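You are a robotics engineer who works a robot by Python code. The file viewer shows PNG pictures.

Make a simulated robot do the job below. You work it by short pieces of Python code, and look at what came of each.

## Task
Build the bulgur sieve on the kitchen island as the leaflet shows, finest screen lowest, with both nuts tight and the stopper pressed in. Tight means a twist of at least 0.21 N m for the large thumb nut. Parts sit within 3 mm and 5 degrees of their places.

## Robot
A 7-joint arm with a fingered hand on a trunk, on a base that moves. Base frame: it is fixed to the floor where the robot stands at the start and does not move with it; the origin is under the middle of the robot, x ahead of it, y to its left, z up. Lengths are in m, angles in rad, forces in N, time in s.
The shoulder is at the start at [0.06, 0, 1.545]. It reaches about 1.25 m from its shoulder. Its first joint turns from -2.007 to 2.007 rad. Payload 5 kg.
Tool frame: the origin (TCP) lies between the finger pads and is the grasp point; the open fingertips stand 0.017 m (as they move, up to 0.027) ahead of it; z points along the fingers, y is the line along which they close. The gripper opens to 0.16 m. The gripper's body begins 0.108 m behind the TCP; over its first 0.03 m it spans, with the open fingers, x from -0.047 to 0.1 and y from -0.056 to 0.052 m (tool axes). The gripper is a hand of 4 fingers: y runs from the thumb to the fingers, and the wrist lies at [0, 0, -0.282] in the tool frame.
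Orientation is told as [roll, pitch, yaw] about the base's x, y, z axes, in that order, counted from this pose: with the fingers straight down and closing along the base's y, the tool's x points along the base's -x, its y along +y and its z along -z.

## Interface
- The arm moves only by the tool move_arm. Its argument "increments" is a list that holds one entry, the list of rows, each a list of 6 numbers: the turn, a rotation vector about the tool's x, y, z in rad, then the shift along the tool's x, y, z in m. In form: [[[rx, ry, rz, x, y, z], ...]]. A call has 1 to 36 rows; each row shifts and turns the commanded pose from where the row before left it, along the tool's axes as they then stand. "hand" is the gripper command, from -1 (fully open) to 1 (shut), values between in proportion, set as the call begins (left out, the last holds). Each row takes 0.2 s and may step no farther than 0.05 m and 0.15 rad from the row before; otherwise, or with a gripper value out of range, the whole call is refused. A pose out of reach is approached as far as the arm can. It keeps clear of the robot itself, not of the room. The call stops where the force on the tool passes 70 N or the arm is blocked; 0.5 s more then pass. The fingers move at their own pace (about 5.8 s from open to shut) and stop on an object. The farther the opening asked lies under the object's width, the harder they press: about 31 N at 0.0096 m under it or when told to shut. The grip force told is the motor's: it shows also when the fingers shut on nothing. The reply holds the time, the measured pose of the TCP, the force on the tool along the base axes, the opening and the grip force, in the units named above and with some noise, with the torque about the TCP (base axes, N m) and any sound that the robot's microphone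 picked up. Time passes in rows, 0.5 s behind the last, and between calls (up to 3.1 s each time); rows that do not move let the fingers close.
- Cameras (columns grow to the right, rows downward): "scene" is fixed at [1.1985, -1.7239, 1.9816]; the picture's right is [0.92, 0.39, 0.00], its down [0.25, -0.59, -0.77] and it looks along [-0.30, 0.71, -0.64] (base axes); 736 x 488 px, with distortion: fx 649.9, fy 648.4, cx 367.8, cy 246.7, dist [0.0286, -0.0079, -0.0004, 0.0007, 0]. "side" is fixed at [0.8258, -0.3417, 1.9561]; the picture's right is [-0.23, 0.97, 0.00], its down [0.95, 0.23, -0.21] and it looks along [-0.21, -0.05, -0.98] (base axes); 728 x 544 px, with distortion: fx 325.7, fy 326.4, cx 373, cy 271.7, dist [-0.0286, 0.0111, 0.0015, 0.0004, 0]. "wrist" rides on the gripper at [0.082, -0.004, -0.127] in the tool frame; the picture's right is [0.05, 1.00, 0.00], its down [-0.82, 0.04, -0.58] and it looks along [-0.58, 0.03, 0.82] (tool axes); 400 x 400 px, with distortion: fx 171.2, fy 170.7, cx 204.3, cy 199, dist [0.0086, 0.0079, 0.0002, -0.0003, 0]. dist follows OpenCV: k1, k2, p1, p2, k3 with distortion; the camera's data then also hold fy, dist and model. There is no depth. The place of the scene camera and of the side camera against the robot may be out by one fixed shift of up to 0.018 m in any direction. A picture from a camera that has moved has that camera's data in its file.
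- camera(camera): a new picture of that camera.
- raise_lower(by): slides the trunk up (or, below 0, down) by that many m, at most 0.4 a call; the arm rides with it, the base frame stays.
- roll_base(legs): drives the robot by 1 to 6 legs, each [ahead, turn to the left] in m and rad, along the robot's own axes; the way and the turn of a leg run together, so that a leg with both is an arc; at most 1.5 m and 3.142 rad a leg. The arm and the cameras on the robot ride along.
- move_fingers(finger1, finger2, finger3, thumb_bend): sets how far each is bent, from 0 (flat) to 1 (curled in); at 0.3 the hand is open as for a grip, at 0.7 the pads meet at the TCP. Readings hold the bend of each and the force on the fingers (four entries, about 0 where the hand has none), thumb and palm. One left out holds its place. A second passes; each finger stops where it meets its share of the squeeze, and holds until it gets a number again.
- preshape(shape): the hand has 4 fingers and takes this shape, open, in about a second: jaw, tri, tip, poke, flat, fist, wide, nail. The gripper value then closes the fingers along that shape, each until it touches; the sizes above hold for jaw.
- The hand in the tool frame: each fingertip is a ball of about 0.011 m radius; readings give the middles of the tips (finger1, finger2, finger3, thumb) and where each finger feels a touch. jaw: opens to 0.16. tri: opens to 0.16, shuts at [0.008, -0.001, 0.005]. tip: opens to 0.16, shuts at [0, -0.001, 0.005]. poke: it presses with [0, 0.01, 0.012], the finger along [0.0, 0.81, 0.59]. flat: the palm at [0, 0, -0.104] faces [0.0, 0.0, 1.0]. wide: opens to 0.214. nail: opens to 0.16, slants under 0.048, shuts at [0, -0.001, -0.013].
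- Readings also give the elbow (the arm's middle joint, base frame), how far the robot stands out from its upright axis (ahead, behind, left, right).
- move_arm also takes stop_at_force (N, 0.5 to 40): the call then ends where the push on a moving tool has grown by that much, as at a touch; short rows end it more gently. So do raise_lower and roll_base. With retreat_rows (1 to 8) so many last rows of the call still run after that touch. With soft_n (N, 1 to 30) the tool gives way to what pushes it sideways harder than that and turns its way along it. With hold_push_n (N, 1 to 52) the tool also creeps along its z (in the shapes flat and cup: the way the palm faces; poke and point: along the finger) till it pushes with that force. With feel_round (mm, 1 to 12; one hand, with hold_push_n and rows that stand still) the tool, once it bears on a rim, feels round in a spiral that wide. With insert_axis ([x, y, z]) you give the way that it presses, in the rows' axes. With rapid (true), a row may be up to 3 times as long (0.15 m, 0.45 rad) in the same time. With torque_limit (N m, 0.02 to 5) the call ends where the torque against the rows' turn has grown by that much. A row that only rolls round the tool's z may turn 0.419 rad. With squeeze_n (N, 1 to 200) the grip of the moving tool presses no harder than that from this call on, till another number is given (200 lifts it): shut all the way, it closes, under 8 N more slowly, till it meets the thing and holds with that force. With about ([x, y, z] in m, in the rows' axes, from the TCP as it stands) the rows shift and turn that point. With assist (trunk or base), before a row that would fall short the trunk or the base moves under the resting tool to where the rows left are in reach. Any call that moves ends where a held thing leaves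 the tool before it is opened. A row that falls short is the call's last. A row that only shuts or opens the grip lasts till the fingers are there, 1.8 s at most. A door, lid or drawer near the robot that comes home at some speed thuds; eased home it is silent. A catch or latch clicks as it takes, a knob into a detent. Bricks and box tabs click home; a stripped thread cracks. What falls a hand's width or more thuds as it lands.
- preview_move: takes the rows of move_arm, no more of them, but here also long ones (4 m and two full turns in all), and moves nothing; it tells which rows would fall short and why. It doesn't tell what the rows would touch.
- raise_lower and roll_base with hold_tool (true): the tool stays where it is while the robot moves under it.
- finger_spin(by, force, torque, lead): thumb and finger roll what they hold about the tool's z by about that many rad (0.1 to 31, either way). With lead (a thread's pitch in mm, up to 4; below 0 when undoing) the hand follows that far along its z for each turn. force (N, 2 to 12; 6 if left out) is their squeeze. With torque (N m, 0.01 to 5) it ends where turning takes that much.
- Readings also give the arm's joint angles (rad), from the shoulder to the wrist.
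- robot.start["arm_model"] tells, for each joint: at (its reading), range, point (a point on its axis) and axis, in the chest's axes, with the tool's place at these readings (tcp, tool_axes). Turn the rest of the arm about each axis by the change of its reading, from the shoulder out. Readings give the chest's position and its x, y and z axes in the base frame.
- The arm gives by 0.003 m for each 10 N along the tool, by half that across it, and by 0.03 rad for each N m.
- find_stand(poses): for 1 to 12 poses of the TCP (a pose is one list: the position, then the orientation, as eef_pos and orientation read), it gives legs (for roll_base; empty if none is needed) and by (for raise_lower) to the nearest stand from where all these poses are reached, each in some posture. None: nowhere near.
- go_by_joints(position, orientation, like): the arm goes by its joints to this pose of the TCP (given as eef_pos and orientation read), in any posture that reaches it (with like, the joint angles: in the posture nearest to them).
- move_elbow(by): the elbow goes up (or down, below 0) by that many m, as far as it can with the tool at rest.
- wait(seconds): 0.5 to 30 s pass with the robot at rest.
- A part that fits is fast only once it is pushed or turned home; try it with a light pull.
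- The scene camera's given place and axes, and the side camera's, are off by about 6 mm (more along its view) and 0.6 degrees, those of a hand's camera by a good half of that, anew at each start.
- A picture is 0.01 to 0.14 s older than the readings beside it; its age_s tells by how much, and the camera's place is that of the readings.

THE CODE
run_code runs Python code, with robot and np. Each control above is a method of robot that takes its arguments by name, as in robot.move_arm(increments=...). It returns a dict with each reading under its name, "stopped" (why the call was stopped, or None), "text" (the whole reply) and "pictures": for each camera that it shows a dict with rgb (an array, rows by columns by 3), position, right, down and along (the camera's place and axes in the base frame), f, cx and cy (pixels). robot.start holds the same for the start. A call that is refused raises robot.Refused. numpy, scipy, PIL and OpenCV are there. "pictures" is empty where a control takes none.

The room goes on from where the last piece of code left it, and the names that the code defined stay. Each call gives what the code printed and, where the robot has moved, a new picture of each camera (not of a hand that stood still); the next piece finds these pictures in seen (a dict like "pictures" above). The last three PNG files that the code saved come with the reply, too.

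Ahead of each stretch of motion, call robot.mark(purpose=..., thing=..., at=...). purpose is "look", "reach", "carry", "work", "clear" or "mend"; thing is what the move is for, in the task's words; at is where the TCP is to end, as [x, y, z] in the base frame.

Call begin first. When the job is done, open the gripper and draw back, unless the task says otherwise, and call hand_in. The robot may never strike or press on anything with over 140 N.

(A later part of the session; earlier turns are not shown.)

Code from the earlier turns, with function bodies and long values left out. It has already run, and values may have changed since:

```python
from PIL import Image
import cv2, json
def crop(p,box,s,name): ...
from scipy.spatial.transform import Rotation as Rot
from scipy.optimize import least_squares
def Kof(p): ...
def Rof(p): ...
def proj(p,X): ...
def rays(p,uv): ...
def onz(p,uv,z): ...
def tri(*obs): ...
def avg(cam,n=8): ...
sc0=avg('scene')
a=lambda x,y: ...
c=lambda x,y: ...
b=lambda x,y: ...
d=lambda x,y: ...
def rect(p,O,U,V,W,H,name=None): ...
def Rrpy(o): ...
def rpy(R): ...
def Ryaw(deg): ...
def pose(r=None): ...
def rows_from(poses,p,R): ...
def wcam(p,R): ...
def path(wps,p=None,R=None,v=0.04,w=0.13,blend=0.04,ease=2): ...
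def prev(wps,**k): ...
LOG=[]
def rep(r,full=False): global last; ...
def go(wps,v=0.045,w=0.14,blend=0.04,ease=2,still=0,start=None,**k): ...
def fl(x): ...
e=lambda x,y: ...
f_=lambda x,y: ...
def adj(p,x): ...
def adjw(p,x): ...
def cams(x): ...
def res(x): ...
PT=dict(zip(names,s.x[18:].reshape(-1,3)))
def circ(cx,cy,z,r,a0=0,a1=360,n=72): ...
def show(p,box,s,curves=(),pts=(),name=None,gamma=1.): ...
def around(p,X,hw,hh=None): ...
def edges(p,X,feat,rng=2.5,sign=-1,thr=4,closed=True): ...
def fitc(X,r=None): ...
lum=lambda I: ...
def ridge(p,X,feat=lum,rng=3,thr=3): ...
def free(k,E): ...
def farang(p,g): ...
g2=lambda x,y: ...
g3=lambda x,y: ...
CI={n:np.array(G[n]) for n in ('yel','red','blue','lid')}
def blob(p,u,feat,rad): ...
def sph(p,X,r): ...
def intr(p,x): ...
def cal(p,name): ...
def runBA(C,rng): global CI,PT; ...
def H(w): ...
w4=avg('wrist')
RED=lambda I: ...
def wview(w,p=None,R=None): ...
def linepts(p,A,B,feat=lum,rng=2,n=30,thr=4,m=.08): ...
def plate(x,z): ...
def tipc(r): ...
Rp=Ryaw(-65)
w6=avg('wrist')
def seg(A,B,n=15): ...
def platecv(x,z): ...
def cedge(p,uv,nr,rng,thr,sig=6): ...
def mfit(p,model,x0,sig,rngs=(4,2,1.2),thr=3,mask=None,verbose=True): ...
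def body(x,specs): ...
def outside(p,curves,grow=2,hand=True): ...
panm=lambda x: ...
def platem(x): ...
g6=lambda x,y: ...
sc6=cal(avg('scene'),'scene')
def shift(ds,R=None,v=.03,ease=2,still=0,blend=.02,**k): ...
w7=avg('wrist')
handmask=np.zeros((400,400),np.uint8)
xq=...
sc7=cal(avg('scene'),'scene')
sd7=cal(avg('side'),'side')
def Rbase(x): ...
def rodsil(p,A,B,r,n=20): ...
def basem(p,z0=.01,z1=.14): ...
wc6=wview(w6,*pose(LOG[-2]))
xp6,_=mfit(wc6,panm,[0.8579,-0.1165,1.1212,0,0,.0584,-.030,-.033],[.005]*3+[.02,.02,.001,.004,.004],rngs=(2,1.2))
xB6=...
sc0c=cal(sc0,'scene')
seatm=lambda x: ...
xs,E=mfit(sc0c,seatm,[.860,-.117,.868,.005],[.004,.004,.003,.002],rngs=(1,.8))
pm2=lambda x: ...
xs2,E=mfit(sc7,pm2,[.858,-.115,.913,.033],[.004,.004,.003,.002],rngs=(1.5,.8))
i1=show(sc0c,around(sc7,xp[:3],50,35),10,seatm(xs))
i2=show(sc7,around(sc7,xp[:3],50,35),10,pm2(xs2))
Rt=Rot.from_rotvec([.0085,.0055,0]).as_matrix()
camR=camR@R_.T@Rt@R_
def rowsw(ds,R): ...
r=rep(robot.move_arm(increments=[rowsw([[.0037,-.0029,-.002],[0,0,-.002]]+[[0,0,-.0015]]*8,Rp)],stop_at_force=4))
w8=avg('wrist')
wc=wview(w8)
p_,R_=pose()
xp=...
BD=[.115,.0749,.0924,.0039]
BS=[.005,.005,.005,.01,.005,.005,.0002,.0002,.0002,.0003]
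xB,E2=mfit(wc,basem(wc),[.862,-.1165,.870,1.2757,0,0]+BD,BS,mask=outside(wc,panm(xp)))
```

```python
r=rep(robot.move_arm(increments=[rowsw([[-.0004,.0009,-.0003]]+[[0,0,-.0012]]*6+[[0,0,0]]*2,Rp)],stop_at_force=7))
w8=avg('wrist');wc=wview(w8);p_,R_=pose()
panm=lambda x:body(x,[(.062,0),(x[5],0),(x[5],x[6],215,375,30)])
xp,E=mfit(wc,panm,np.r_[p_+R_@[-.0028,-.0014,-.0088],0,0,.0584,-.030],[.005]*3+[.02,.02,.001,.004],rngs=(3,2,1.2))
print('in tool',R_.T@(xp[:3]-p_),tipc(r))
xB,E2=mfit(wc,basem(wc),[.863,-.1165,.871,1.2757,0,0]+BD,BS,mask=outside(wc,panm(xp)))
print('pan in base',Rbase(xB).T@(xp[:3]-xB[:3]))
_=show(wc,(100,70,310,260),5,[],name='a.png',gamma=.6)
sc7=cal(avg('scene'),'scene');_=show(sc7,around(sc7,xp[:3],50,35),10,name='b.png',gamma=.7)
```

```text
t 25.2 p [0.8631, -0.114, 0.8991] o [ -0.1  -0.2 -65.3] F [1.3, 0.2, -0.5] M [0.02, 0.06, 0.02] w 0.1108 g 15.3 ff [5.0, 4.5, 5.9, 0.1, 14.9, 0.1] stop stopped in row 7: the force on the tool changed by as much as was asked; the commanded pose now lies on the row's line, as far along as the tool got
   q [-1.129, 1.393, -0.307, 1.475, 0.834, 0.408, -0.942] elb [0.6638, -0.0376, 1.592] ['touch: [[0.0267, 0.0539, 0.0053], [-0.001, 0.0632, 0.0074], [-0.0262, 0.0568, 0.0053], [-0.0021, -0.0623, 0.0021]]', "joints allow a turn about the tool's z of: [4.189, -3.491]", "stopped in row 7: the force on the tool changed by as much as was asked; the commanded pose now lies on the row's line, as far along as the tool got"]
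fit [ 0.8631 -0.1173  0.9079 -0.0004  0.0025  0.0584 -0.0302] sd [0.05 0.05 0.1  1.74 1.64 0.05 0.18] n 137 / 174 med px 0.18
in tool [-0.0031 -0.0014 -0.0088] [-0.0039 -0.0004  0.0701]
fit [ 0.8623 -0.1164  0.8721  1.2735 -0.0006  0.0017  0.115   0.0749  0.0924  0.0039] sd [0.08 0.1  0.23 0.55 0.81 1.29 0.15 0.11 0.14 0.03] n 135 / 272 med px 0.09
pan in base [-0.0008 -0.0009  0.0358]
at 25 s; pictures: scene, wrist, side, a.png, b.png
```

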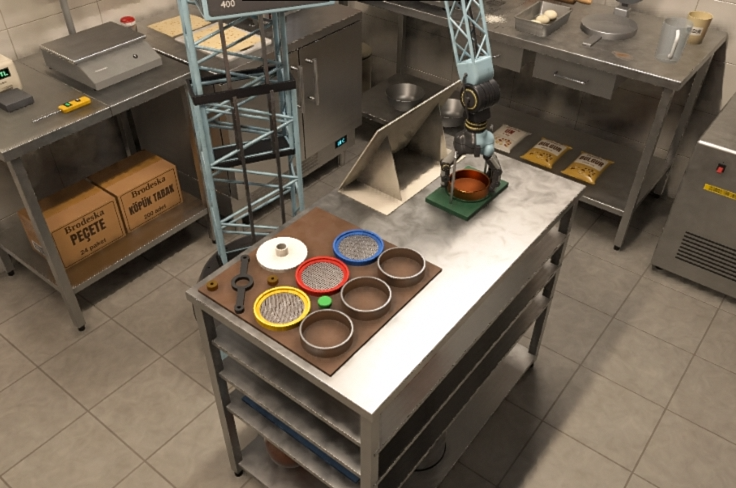

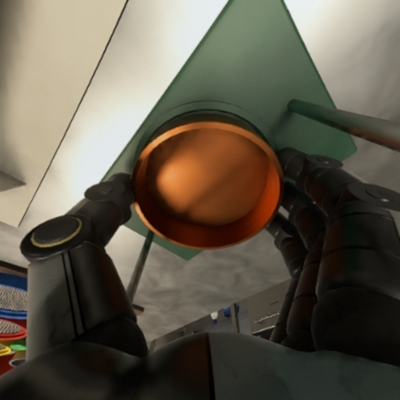

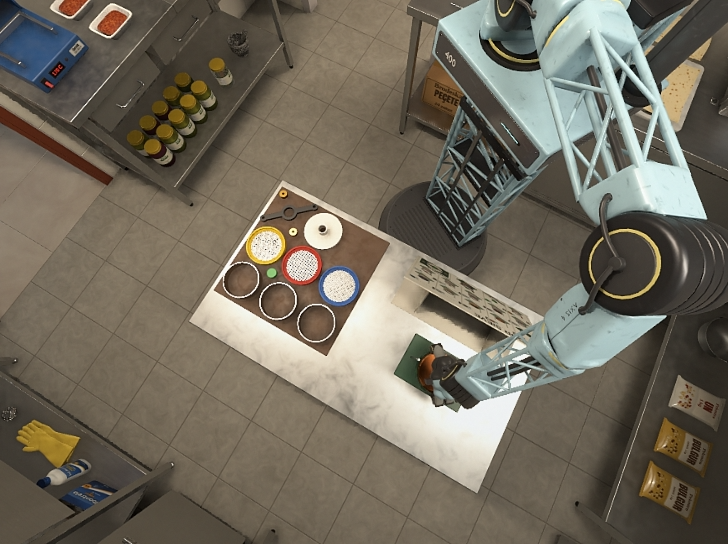

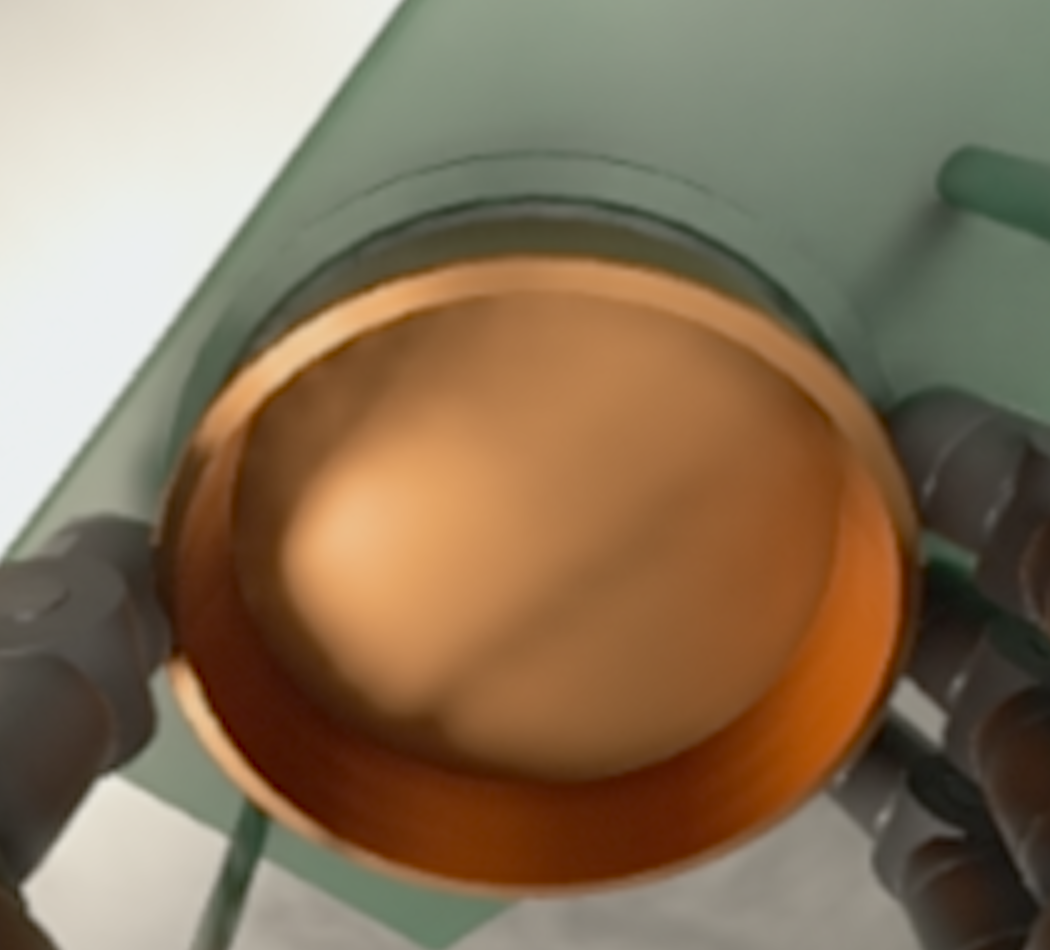

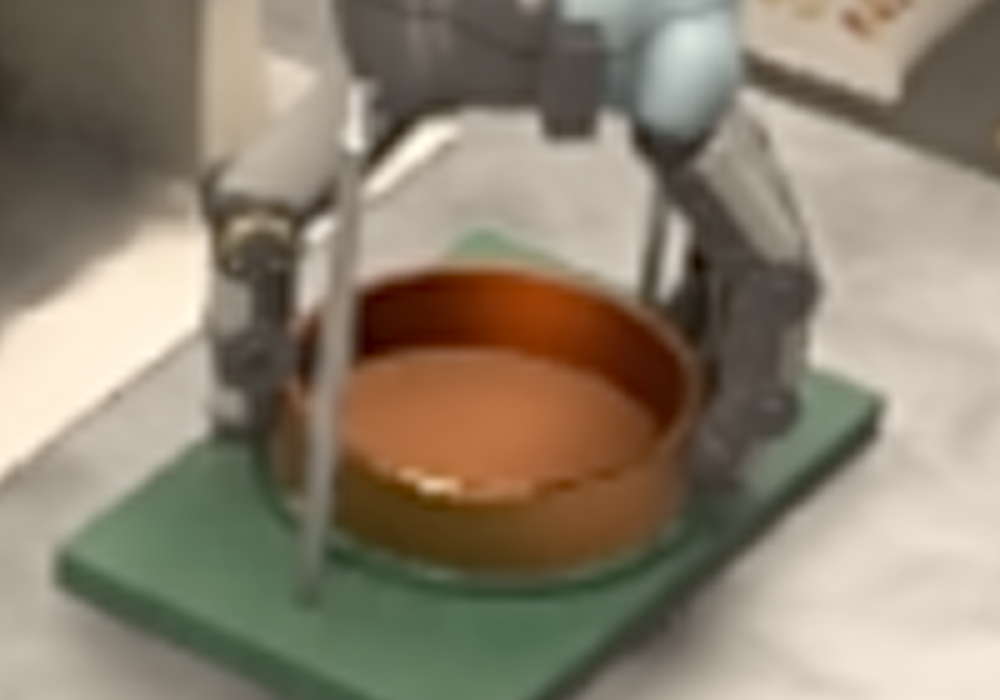

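```python
def boxm(x):
    Rm=Rot.from_rotvec([0,0,x[3]]).as_matrix();Q=np.array([[i*x[4],j*x[5],0] for i,j in[(-1,1),(-1,-1),(1,-1),(1,1)]])@Rm.T+x[:3]
    dz=np.array([0,0,x[6]])
    return [seg(Q[i],Q[(i+1)%4],40)[2:-2] for i in range(4)]+[seg(Q[i]-dz,Q[i+1]-dz,40)[2:-2] for i in range(2)]
xs,E=mfit(sc0c,boxm,[.8602,-.1175,.868,1.274,.115,.075,.016],[.003,.0003,.004,.01,.001,.001,.004],rngs=(1.5,1,.8))
pm3=lambda x:body(np.r_[x[:3],0,0],[(.0584,0,30,175,30),(.0584,-.030,50,155,20),(.0584,0,240,325,15)])
xs2,E=mfit(sc7,pm3,[xs[0],xs[1]-.0007,xs[2]+.034],[.003,.0003,.004],rngs=(1.5,.8))
print('rim above plate',xs2[2]-xs[2],xs2[:2]-xs[:2])
xs3,E=mfit(sc0c,pm3,CI['pan'][:3]-[0,0,.002],[.003,.0003,.004],rngs=(1.5,.8))
xs4,E=mfit(sc0c,lambda x:body(np.r_[xs3[:2],x[0],0,0],[(.061,0,240,350,30)]),[.858],[.004],rngs=(1.5,.8))
xs5,E=mfit(sc6,pm3,xp6[:3]-[0,0,.005],[.003,.0003,.004],rngs=(1.5,.8))
xs6,E=mfit(sc6,lambda x:body(np.r_[xs5[:2],x[0],0,0],[(.061,0,230,340,30)]),[xs5[2]-.034],[.004],rngs=(1.5,.8))
print('pan height',xs3[2]-xs4[0],xs5[2]-xs6[0])
i1=show(sc0c,around(sc7,xp[:3],50,35),10,boxm(xs));i2=show(sc7,around(sc7,xp[:3],50,35),10,pm3(xs2))
Image.fromarray(np.vstack([i1,i2])).save('b.png')
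```

```text
fit [ 0.8594 -0.1175  0.867   1.2711  0.1139  0.0743  0.0152] sd [0.15 0.3  0.24 1.57 0.17 0.13 0.23] n 209 / 216 med px 0.09
fit [ 0.8588 -0.1182  0.9018] sd [0.38 0.3  0.27] n 50 / 65 med px 0.23
rim above plate 0.0348440188618796 [-0.0006 -0.0007]
fit [ 0.5267 -0.4531  0.8933] sd [0.34 0.3  0.31] n 55 / 65 med px 0.13
fit [0.8599] sd [0.31] n 18 / 30 med px 0.15
fit [ 0.8562 -0.1165  1.1136] sd [0.33 0.3  0.23] n 55 / 65 med px 0.21
fit [1.0819] sd [0.2] n 27 / 30 med px 0.15
pan height 0.033443990645631305 0.03168891877375146
at 25 s; pictures: b.png
```

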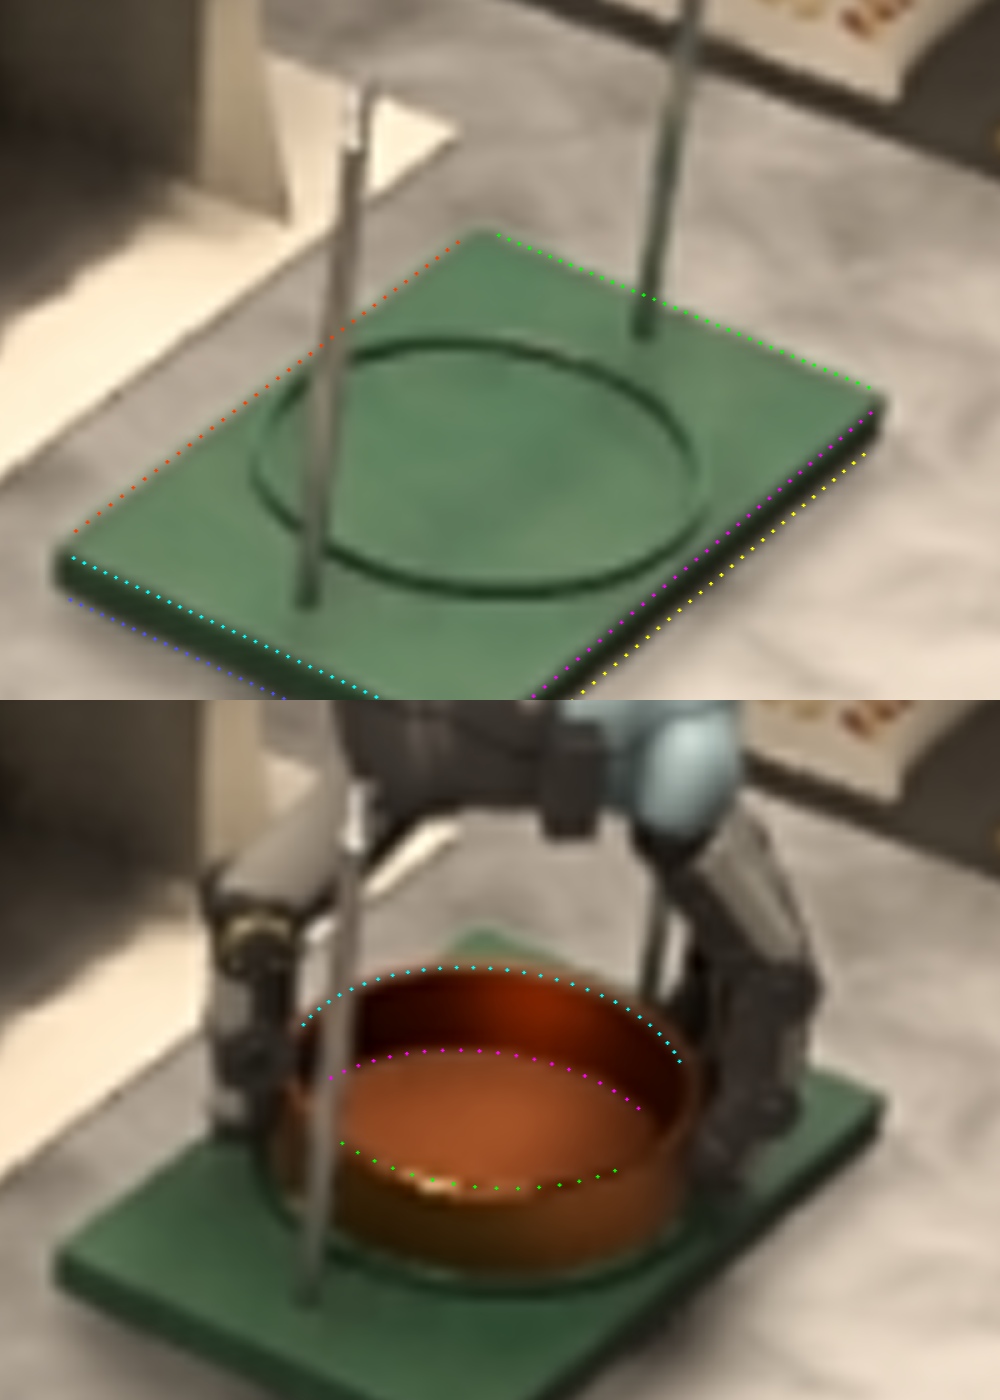

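```python
OFF=np.array([.0035,-.0015,0])
obst={n:(CI[n][:2],CI[n][3]+(.002 if n in('r1','r2','r3') else 0)) for n in CI if n!='pan'}
obst.update(nut1=(PT['nut1'][:2],.015),nut2=(PT['nut2'][:2],.015),stop=(PT['stop'][:2],.017))
for i,t in enumerate(np.linspace(0,1,9)): obst['bar%d'%i]=(PT['barA'][:2]*(1-t)+PT['barB'][:2]*t,.029 if i==4 else .013)
def clear(n,psi,w):
    R=Ryaw(psi);T_=np.array([[.03,w/2+.011,0],[0,w/2+.011,0],[-.03,w/2+.011,0],[0,-w/2-.013,0]])@R.T
    T_=T_[:,:2]+CI[n][:2]
    return min((round(float(np.linalg.norm(T_-c_,axis=1).min()-r_-.011),4),k) for k,(c_,r_) in obst.items() if k!=n)
for psi in range(-175,-140,3): print(psi,clear('yel',psi,.15),end='; ')
print()
def go2(wps,pre=0,v=0.047,w=0.14,blend=0.05,ease=2,still=0,start=None,**k):
    p,R=start or pose()
    rows=[[0.]*6]*pre+rows_from(path(wps,p,R,v,w,blend,ease),p,R)+[[0.]*6]*still
    assert len(rows)<=36,len(rows)
    return rep(robot.move_arm(increments=[rows],**k))
p_,R_=pose()
robot.mark(purpose='clear',thing='pan',at=[float(p_[0]),float(p_[1]),.96])
r=rep(robot.move_arm(increments=[[[0.]*6]*3+rowsw([[0,0,.008],[0,0,.018],[0,0,.025],[0,0,.025]],Rp)],hand=H(.15)))
w9=avg('wrist');wc=wview(w9)
handmask_closed=handmask.copy()
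handmask=np.zeros((400,400),np.uint8)
cv2.fillPoly(handmask,[np.array([[0,400],[0,360],[26,340],[24,235],[60,180],[90,166],[124,175],[120,240],[133,265],[152,340],[268,330],[283,270],[276,210],[286,180],[298,175],[298,148],[335,143],[400,185],[400,400]])],1)
handmask_open=handmask.copy();handmask=handmask_open|handmask_closed
xp,E=mfit(wc,panm,[.863,-.117,.907,0,0,.0584,-.030],[.005]*3+[.02,.02,.001,.004],rngs=(2,1.2))
xB,E2=mfit(wc,basem(wc),[.863,-.1165,.871,1.2757,0,0]+BD,BS,mask=outside(wc,panm(xp)))
print('pan in base',Rbase(xB).T@(xp[:3]-xB[:3]))
_=show(wc,(100,50,310,240),5,[circ(*xp[:3],.062)],name='a.png',gamma=.7)
```

```text
-175 (-0.0084, 'red'); -172 (-0.0049, 'red'); -169 (-0.0012, 'red'); -166 (0.0028, 'red'); -163 (0.0069, 'red'); -160 (0.0112, 'red'); -157 (0.0084, 'r1'); -154 (0.004, 'r1'); -151 (-0.0002, 'r1'); -148 (-0.0043, 'r1'); -145 (-0.008, 'r1'); -142 (-0.0115, 'r1'); 
t 28.6 p [0.8626, -0.116, 0.9742] o [  0.1  -0.3 -65.3] F [-0.2, 0.8, 0.8] M [0.01, 0.02, -0.01] w 0.1499 g 0.1 ff [0.0, 0.1, 0.0, 0.1, 0.0, 0.0] stop None
   q [-1.148, 1.253, -0.33, 1.593, 0.808, 0.431, -0.941] elb [0.6506, -0.0349, 1.6604] ["joints allow a turn about the tool's z of: [4.189, -3.491]"]
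fit [ 0.8638 -0.1184  0.9065  0.0034  0.0118  0.0584 -0.0295] sd [0.07 0.07 0.21 3.54 3.65 0.07 0.39] n 127 / 174 med px 0.12
fit [ 0.8635 -0.1176  0.8713  1.273  -0.0013  0.0028  0.115   0.0749  0.0923  0.0039] sd [0.07 0.09 0.32 0.52 0.63 0.84 0.15 0.11 0.13 0.03] n 216 / 272 med px 0.09
pan in base [-0.0007 -0.0005  0.0353]
at 29 s; pictures: scene, wrist, side, a.png
```

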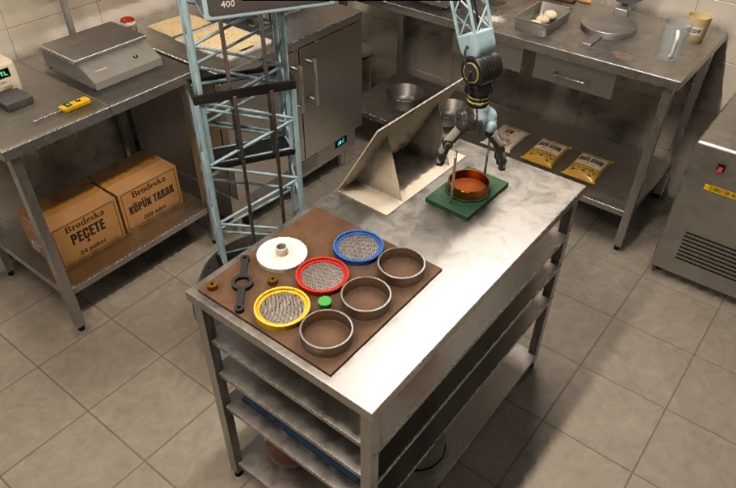

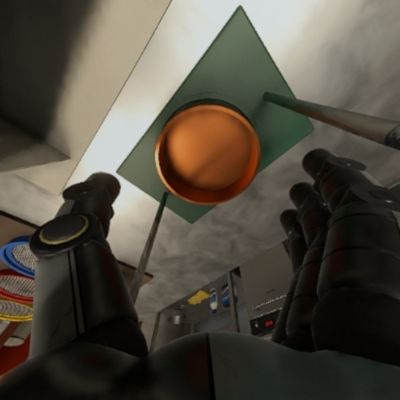

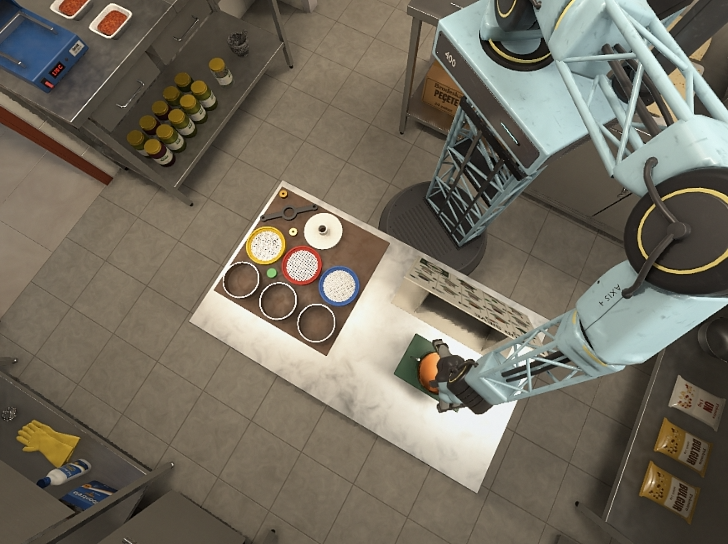

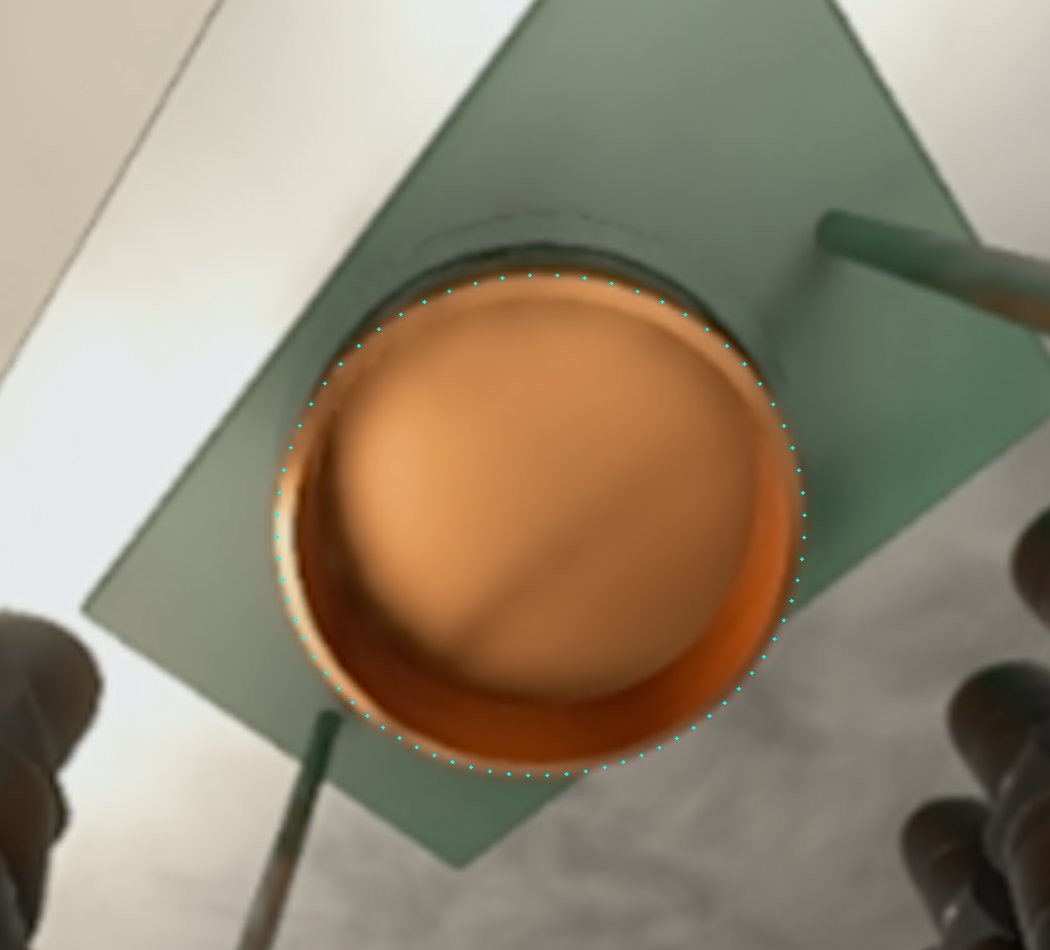

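```python
SV=np.array([.8635,-.1172])
Ry=Ryaw(-160);ty=CI['yel'][:3]+OFF-Ry@[0,-.001,0]
robot.mark(purpose='reach',thing='finest (yellow) screen',at=[float(ty[0]),float(ty[1]),.877])
r=go2([([*SV,1.115],Rp),([.81,-.36,1.105],Ryaw(-95)),([ty[0],ty[1],.99],Ry),([ty[0],ty[1],.91],Ry)],ease=3)
w10=avg('wrist');wc=wview(w10);p_,R_=pose()
def scrm(p,c0):
    fa=farang(p,c0)
    return lambda x:body(x,[(.068,0),(x[5],0,fa-100,fa+100,40),(x[5],x[6],fa-70,fa+70,30),(x[7],x[6],0,360,60),(.068,x[8],fa+160,fa+200,10)])
xy_,E=mfit(wc,lambda x:body(x,[(.068,0)]),[ty[0],ty[1],.876,0,0],[.005]*3+[.004,.004],mask=outside(wc,[]))
m=scrm(wc,xy_);xy_,E=mfit(wc,m,[*xy_,.0635,-.004,.051,-.016],[.005]*3+[.004,.004,.001,.002,.002,.003],rngs=(2,1.2,1),mask=outside(wc,[]))
print('in tool',R_.T@(xy_[:3]-p_))
_=show(wc,(90,70,320,340),4.5,m(xy_),name='a.png',gamma=.8)
```

```text
t 34.4 p [0.5946, -0.7743, 0.9081] o [  -0.1   -0.1 -159.5] F [0.6, 0.2, -0.9] M [0.01, -0.02, -0.04] w 0.1499 g 0.0 ff [0.0, 0.1, 0.0, 0.1, 0.1, 0.0] stop None
   q [-0.22, 1.492, -0.592, 1.389, 1.182, 0.644, -0.506] elb [0.597, -0.4824, 1.5511] ["joints allow a turn about the tool's z of: [3.491, -4.014]"]
fit [ 0.5896 -0.7759  0.876   0.0003 -0.0032] sd [0.13 0.09 0.29 3.48 3.41] n 37 / 72 med px 0.38
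fit [ 0.5893 -0.7758  0.8757  0.0033 -0.0019  0.0644 -0.0056  0.0507 -0.016 ] sd [0.11 0.08 0.22 2.62 2.76 0.14 0.18 0.09 3.  ] n 107 / 212 med px 0.31
in tool [-0.0055 -0.0004  0.0324]
at 34 s; pictures: scene, wrist, side, a.png
```

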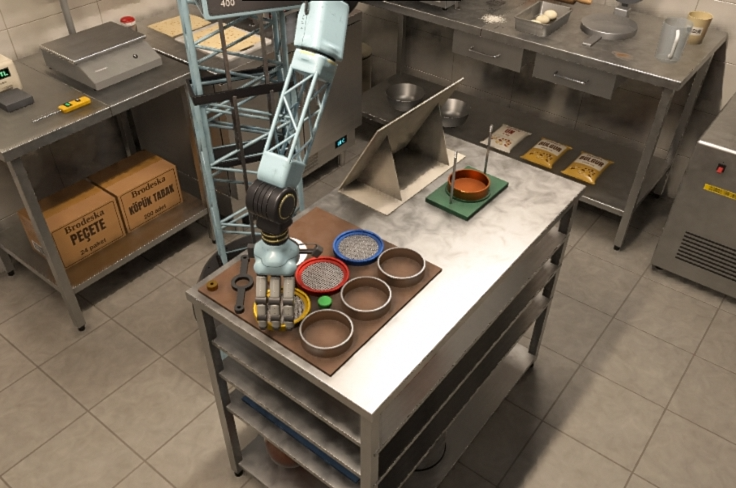

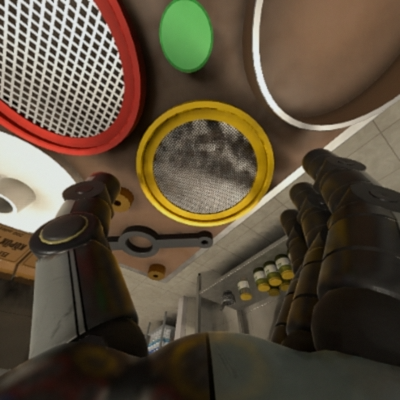

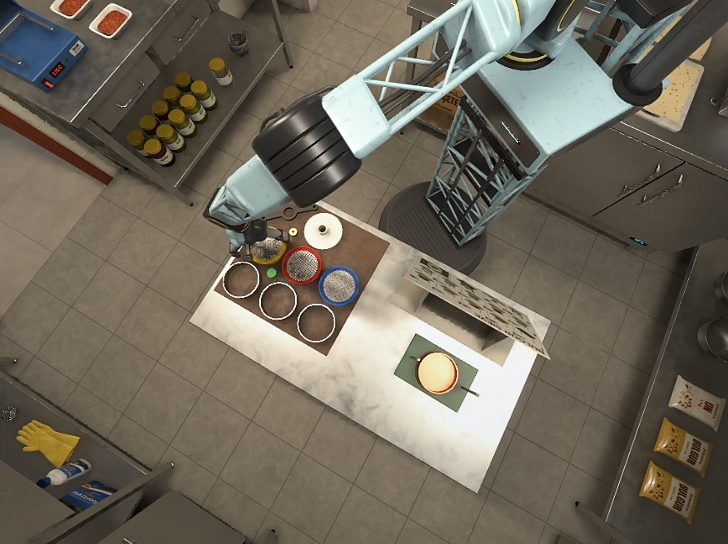

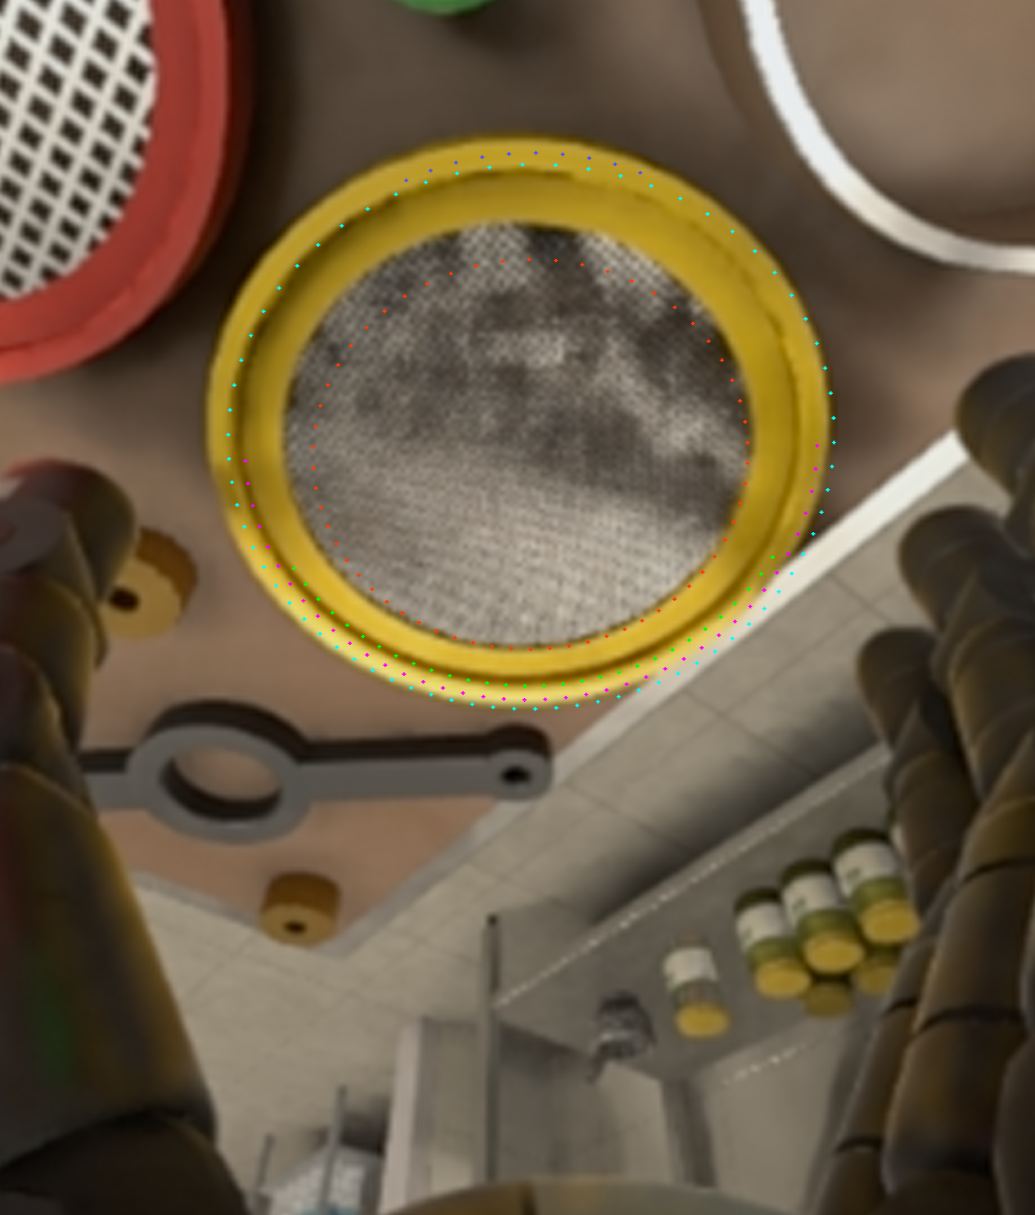

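```python
CF=dict(yel=lambda I:(I[...,0]+I[...,1])/2-I[...,2],red=lambda I:I[...,0]-I[...,1],blue=lambda I:I[...,2]-I[...,0])
def cinit(p,c0,r,feat,rng=10):
    E=edges(p,circ(*c0[:3],r),feat,rng);E=free('w',E)
    s=least_squares(lambda x:np.linalg.norm(onz(p,E,x[2])[:,:2]-x[:2],axis=1)-r,np.array(c0[:3]),loss='soft_l1',f_scale=.0007,x_scale=.001);return s.x
c0=cinit(wc,xy_,.068,CF['yel']);print(c0)
def scrm(p,c0):
    fa=farang(p,c0)
    return lambda x:body(x,[(.068,0),(x[5],0,fa-100,fa+100,40),(x[5],x[6],fa-70,fa+70,30),(x[7],x[6],0,360,60)])
m=scrm(wc,c0);xy_,E=mfit(wc,m,[*c0,0,0,.0635,-.004,.052],[.005]*3+[.004,.004,.001,.002,.002],rngs=(2,1.2,1),mask=outside(wc,[]))
print('in tool',R_.T@(xy_[:3]-p_))
# heights of red's wall, the stopper and the nut from this view
cr=cinit(wc,CI['red'][:3]+xy_[:3]-CI['yel'][:3],.068,CF['red'],5);print('red',cr)
_=show(wc,(90,70,320,340),4.5,m(xy_),name='a.png',gamma=.8)
w4c=wview(w4,*pose(LOG[3]));cr=cinit(w4c,CI['red'][:3]+OFF,.068,RED,3);fa=farang(w4c,cr)
m4=lambda x:body(x,[(.068,0),(.068,x[5],fa+125,fa+235,25)])
x4,E=mfit(w4c,m4,[*cr,0,0,-.016],[.005]*3+[.002,.002,.004],rngs=(2,1.2))
_=show(w4c,(120,240,230,335),9,m4(x4),name='b.png',gamma=.7)
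```

```text
[ 0.5918 -0.7713  0.8777]
fit [ 0.5918 -0.7715  0.8776  0.004  -0.0021  0.0622 -0.0005  0.0508] sd [0.05 0.06 0.14 2.05 2.14 0.08 0.12 0.08] n 170 / 202 med px 0.17
in tool [-0.0015 -0.0036  0.0305]
red [ 0.6307 -0.6303  0.8787]
fit [ 0.6256 -0.6325  0.877  -0.002   0.0022 -0.0153] sd [0.23 0.34 0.21 1.33 1.3  0.18] n 93 / 97 med px 0.1
at 34 s; pictures: a.png, b.png
```

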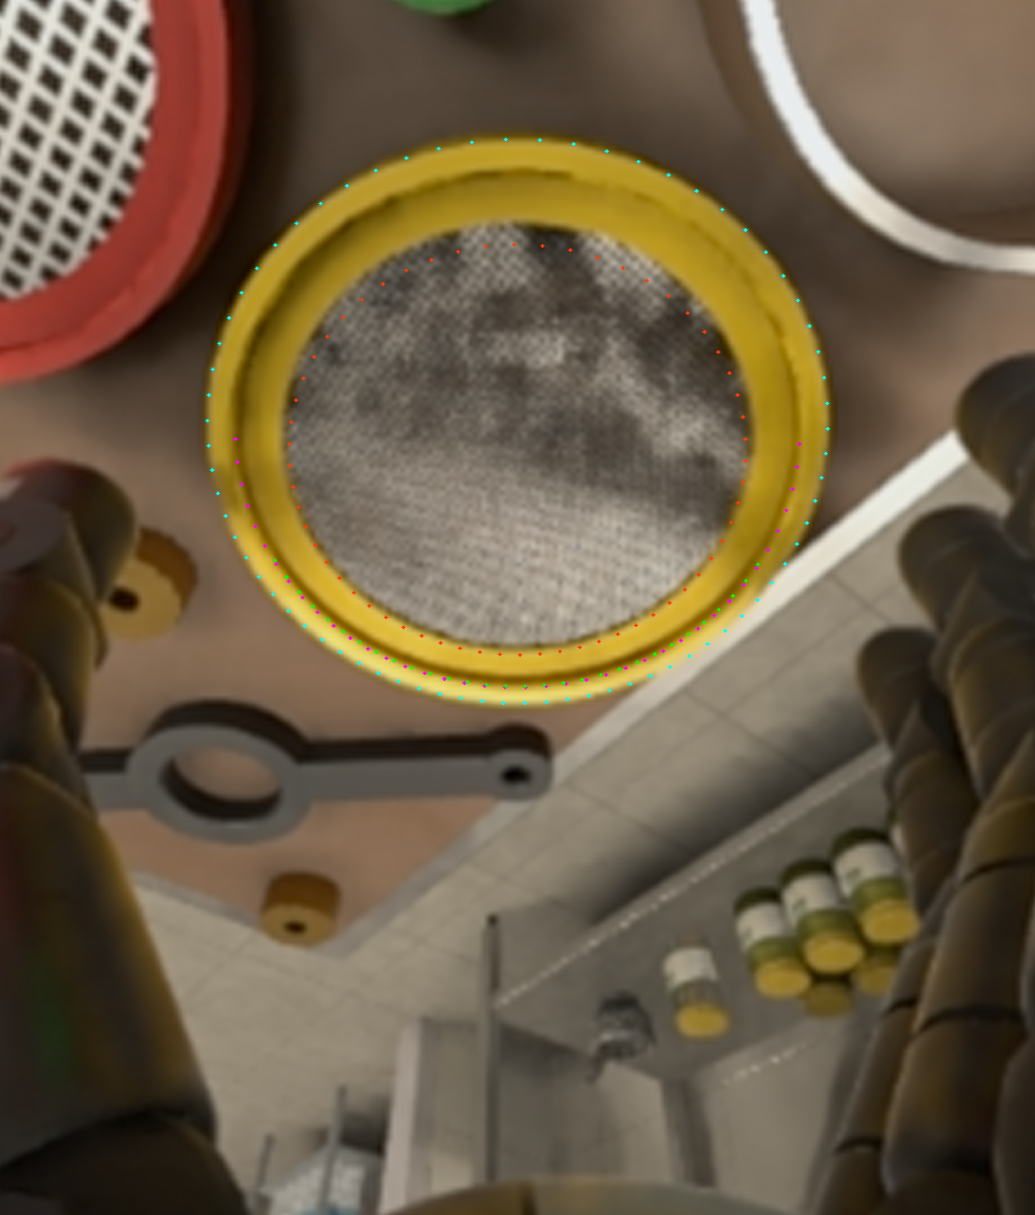

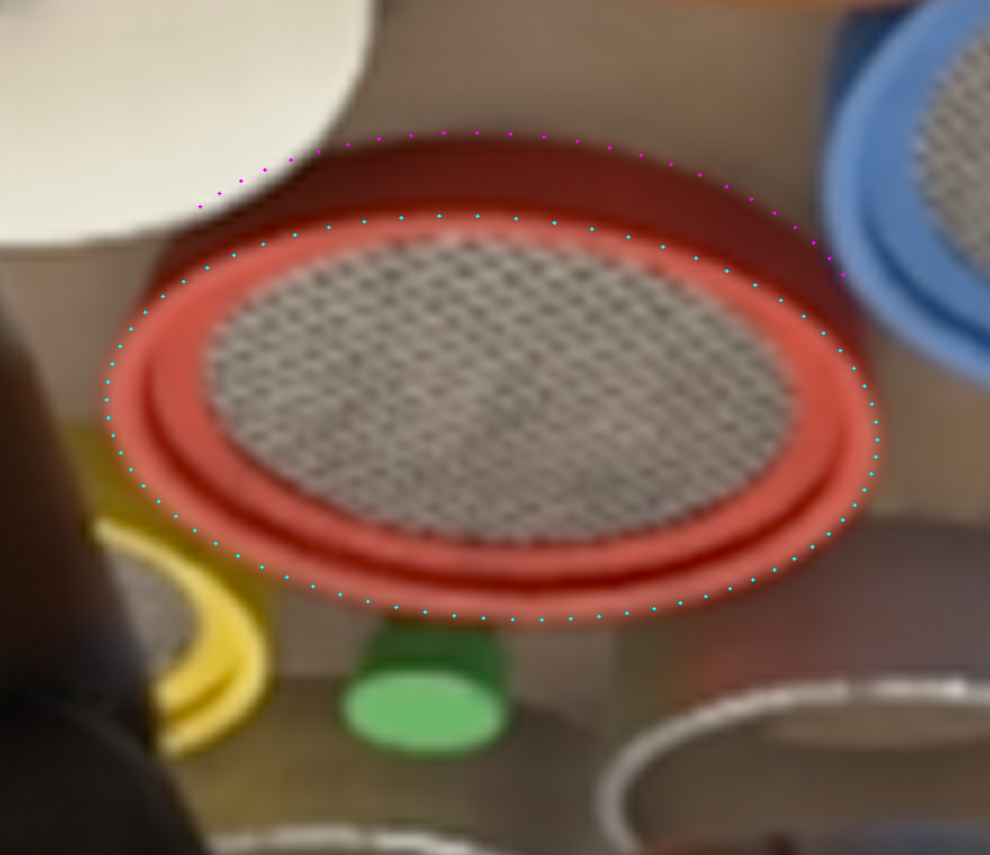

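```python
def trow(*ds): return [[0.,0.,0.]+fl(d_) for d_ in ds]
r=rep(robot.move_arm(increments=[trow([-.0013,-.0024,.008],[0,0,.011],[0,0,.007],[0,0,.003])]))
w11=avg('wrist');wc=wview(w11);p_,R_=pose()
def scrm(x): return body(x,[(.068,0),(x[5],x[6],0,360,60)])
def fitscr(wc,c0,col,tilt=.004,rng=5):
    c0=cinit(wc,c0,.068,CF[col],rng)
    x,E=mfit(wc,scrm,[*c0,0,0,.053,-.005],[.005]*3+[tilt,tilt,.001,.002],rngs=(2.5,1.2,1),mask=outside(wc,[],grow=0))
    p_,R_=pose();print('in tool',R_.T@(x[:3]-p_));return x
xy_=fitscr(wc,xy_,'yel')
```

```text
t 35.5 p [0.59, -0.7723, 0.8795] o [  -0.1   -0.2 -159.5] F [0.1, -0.3, -0.1] M [0.0, 0.0, 0.0] w 0.1499 g 0.0 ff [0.0, 0.0, 0.0, 0.0, 0.0, 0.0] stop None
   q [-0.201, 1.538, -0.571, 1.349, 1.183, 0.621, -0.503] elb [0.5919, -0.4871, 1.5296] ["joints allow a turn about the tool's z of: [3.491, -4.014]"]
fit [ 0.5915 -0.7712  0.8789  0.0024  0.0005  0.0537 -0.0059] sd [0.05 0.06 0.14 1.97 2.14 0.05 0.14] n 101 / 132 med px 0.09
in tool [ 0.0018 -0.0005  0.0006]
at 36 s; pictures: scene, wrist, side
```

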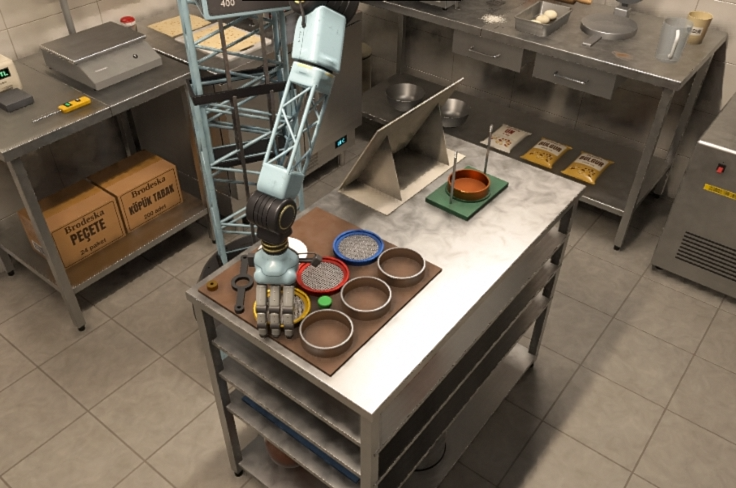

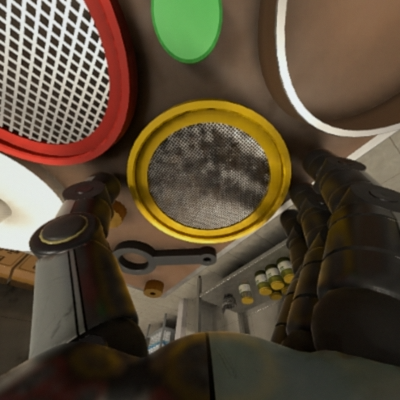

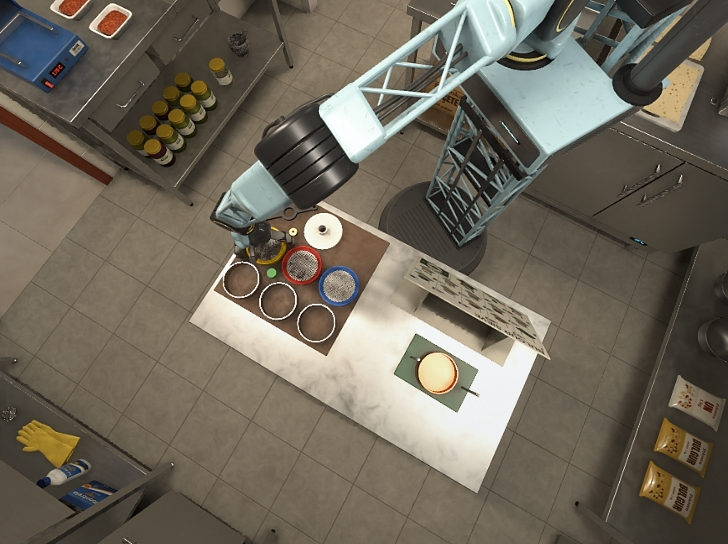

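```python
r=rep(robot.move_arm(increments=[trow([.0008,0,.0016])+[[0.]*6]*5],hand=1,squeeze_n=15))
print(r['fingertips'],tipc(r),r.get('mean force'))
handmask=handmask_closed.copy()
w12=avg('wrist');wc=wview(w12);xy_=fitscr(wc,xy_,'yel',.02)
```

```text
t 37.2 p [0.5895, -0.7721, 0.8782] o [  -0.1   -0.1 -159.5] F [-0.1, 0.0, -0.2] M [-0.02, 0.0, 0.01] w 0.1288 g 15.1 ff [2.4, 1.5, 3.1, 0.1, 7.4, 0.0] stop None
   q [-0.201, 1.538, -0.569, 1.351, 1.185, 0.62, -0.504] elb [0.5919, -0.4871, 1.5296] ['mean force: [-0.05, -0.01, -0.1]', 'touch: [[0.0265, 0.0629, 0.0074], [0.0017, 0.0684, 0.0073], [-0.0265, 0.063, 0.0062], [0.0004, -0.0675, 0.0041]]', "joints allow a turn about the tool's z of: [3.491, -4.014]"]
[[0.0293, 0.0723, 0.0073], [0.0005, 0.0782, 0.0069], [-0.0299, 0.0707, 0.0069], [0.0005, -0.0767, 0.0043]] [0.0016 0.0005 0.0772] [-0.05, -0.01, -0.1]
fit [ 0.5909 -0.7709  0.8778  0.0046  0.0007  0.0537 -0.0058] sd [0.05 0.06 0.16 2.24 2.52 0.05 0.15] n 101 / 132 med px 0.11
in tool [ 0.0018 -0.0006  0.0004]
at 37 s; pictures: scene, wrist, side
```

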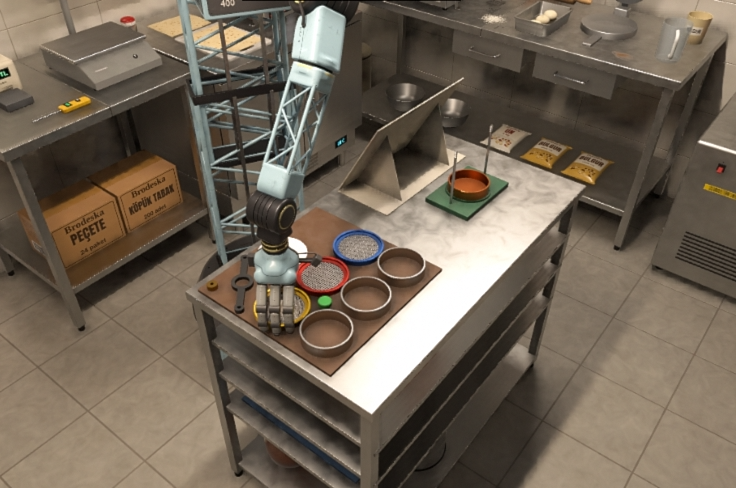

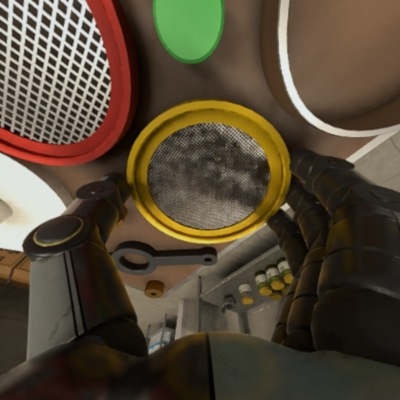

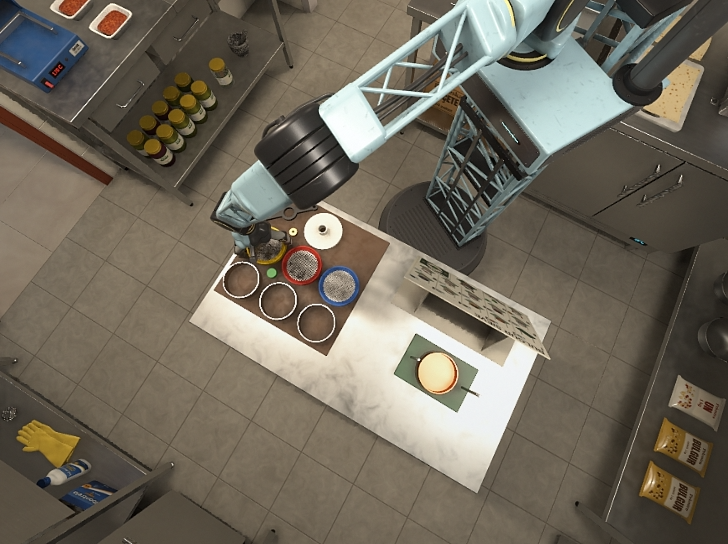

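```python
Ry=Ryaw(-149);t_=np.r_[SV,0]-Ry@[.0018,-.0005,0]
robot.mark(purpose='carry',thing='finest (yellow) screen',at=[float(t_[0]),float(t_[1]),.919])
p_,R_=pose()
r=go2([(p_+[0,0,.10],R_),([.81,-.33,1.11],Ry),([t_[0],t_[1],1.115],Ry),([t_[0],t_[1],1.05],Ry)],ease=3,blend=.04)
print(tipc(r))
if r['stopped'] is None and r['finger forces'][4]>5:
    r=go2([([t_[0],t_[1],1.0],Ry),([t_[0],t_[1],.934],Ry)],v=.035)
    w13=avg('wrist');wc=wview(w13);p_,R_=pose()
    xy_=fitscr(wc,p_+R_@[.0018,-.0006,.0004],'yel',.02)
    hull=lambda x,r,h:body(x,[(r,0),(r,-h)])
    xB,E2=mfit(wc,basem(wc),[.8635,-.117,.8715,1.274,0,0]+BD,BS,rngs=(6,3,1.2),mask=outside(wc,hull(xy_,.068,.016)))
    print('in base',Rbase(xB).T@(xy_[:3]-xB[:3]))
    _=show(wc,(0,0,400,340),3,scrm(xy_)+[np.vstack(basem(wc)(xB)),circ(xB[0],xB[1],xB[2]+.035,.062)],name='a.png',gamma=.7)
```

```text
t 42.9 p [0.8654, -0.1186, 1.0524] o [   0.1    0.1 -149.2] F [0.1, -0.6, -1.0] M [0.01, 0.02, 0.0] w 0.1261 g 15.0 ff [4.9, 3.4, 5.2, 0.1, 13.6, 0.0] stop None
   q [-1.328, 1.199, -0.595, 1.667, 1.073, 0.637, 0.356] elb [0.6173, 0.0318, 1.6913] ['touch: [[0.0269, 0.0628, 0.0068], [0.001, 0.069, 0.0072], [-0.027, 0.061, 0.006], [0.0009, -0.0672, 0.0039]]', "joints allow a turn about the tool's z of: [2.793, -5.061]"]
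[-0.0002 -0.0001  0.0766]
t 44.5 p [0.862, -0.1167, 0.9308] o [   0.1    0.1 -149.2] F [0.0, -0.2, -0.9] M [0.01, 0.01, -0.02] w 0.1261 g 15.0 ff [4.9, 3.3, 5.2, 0.0, 13.7, 0.0] stop None
   q [-1.271, 1.389, -0.511, 1.532, 1.157, 0.553, 0.319] elb [0.64, 0.0183, 1.5991] ['touch: [[0.0276, 0.0633, 0.0073], [0.0014, 0.0689, 0.0068], [-0.027, 0.0626, 0.0056], [0.0012, -0.0667, 0.0039]]', "joints allow a turn about the tool's z of: [2.793, -4.887]"]
fit [ 0.8629 -0.1149  0.9299  0.0041 -0.0012  0.0539 -0.006 ] sd [0.05 0.05 0.16 2.47 2.59 0.05 0.17] n 104 / 132 med px 0.16
in tool [ 0.0017 -0.001   0.0009]
fit [ 0.8635 -0.1137  0.8707  1.2745  0.0028 -0.0004  0.115   0.0749  0.0924  0.0039] sd [0.09 0.17 0.53 0.73 1.17 0.95 0.15 0.17 0.15 0.02] n 123 / 272 med px 0.1
in base [-0.0012  0.0002  0.0592]
at 45 s; pictures: scene, wrist, side, a.png
```

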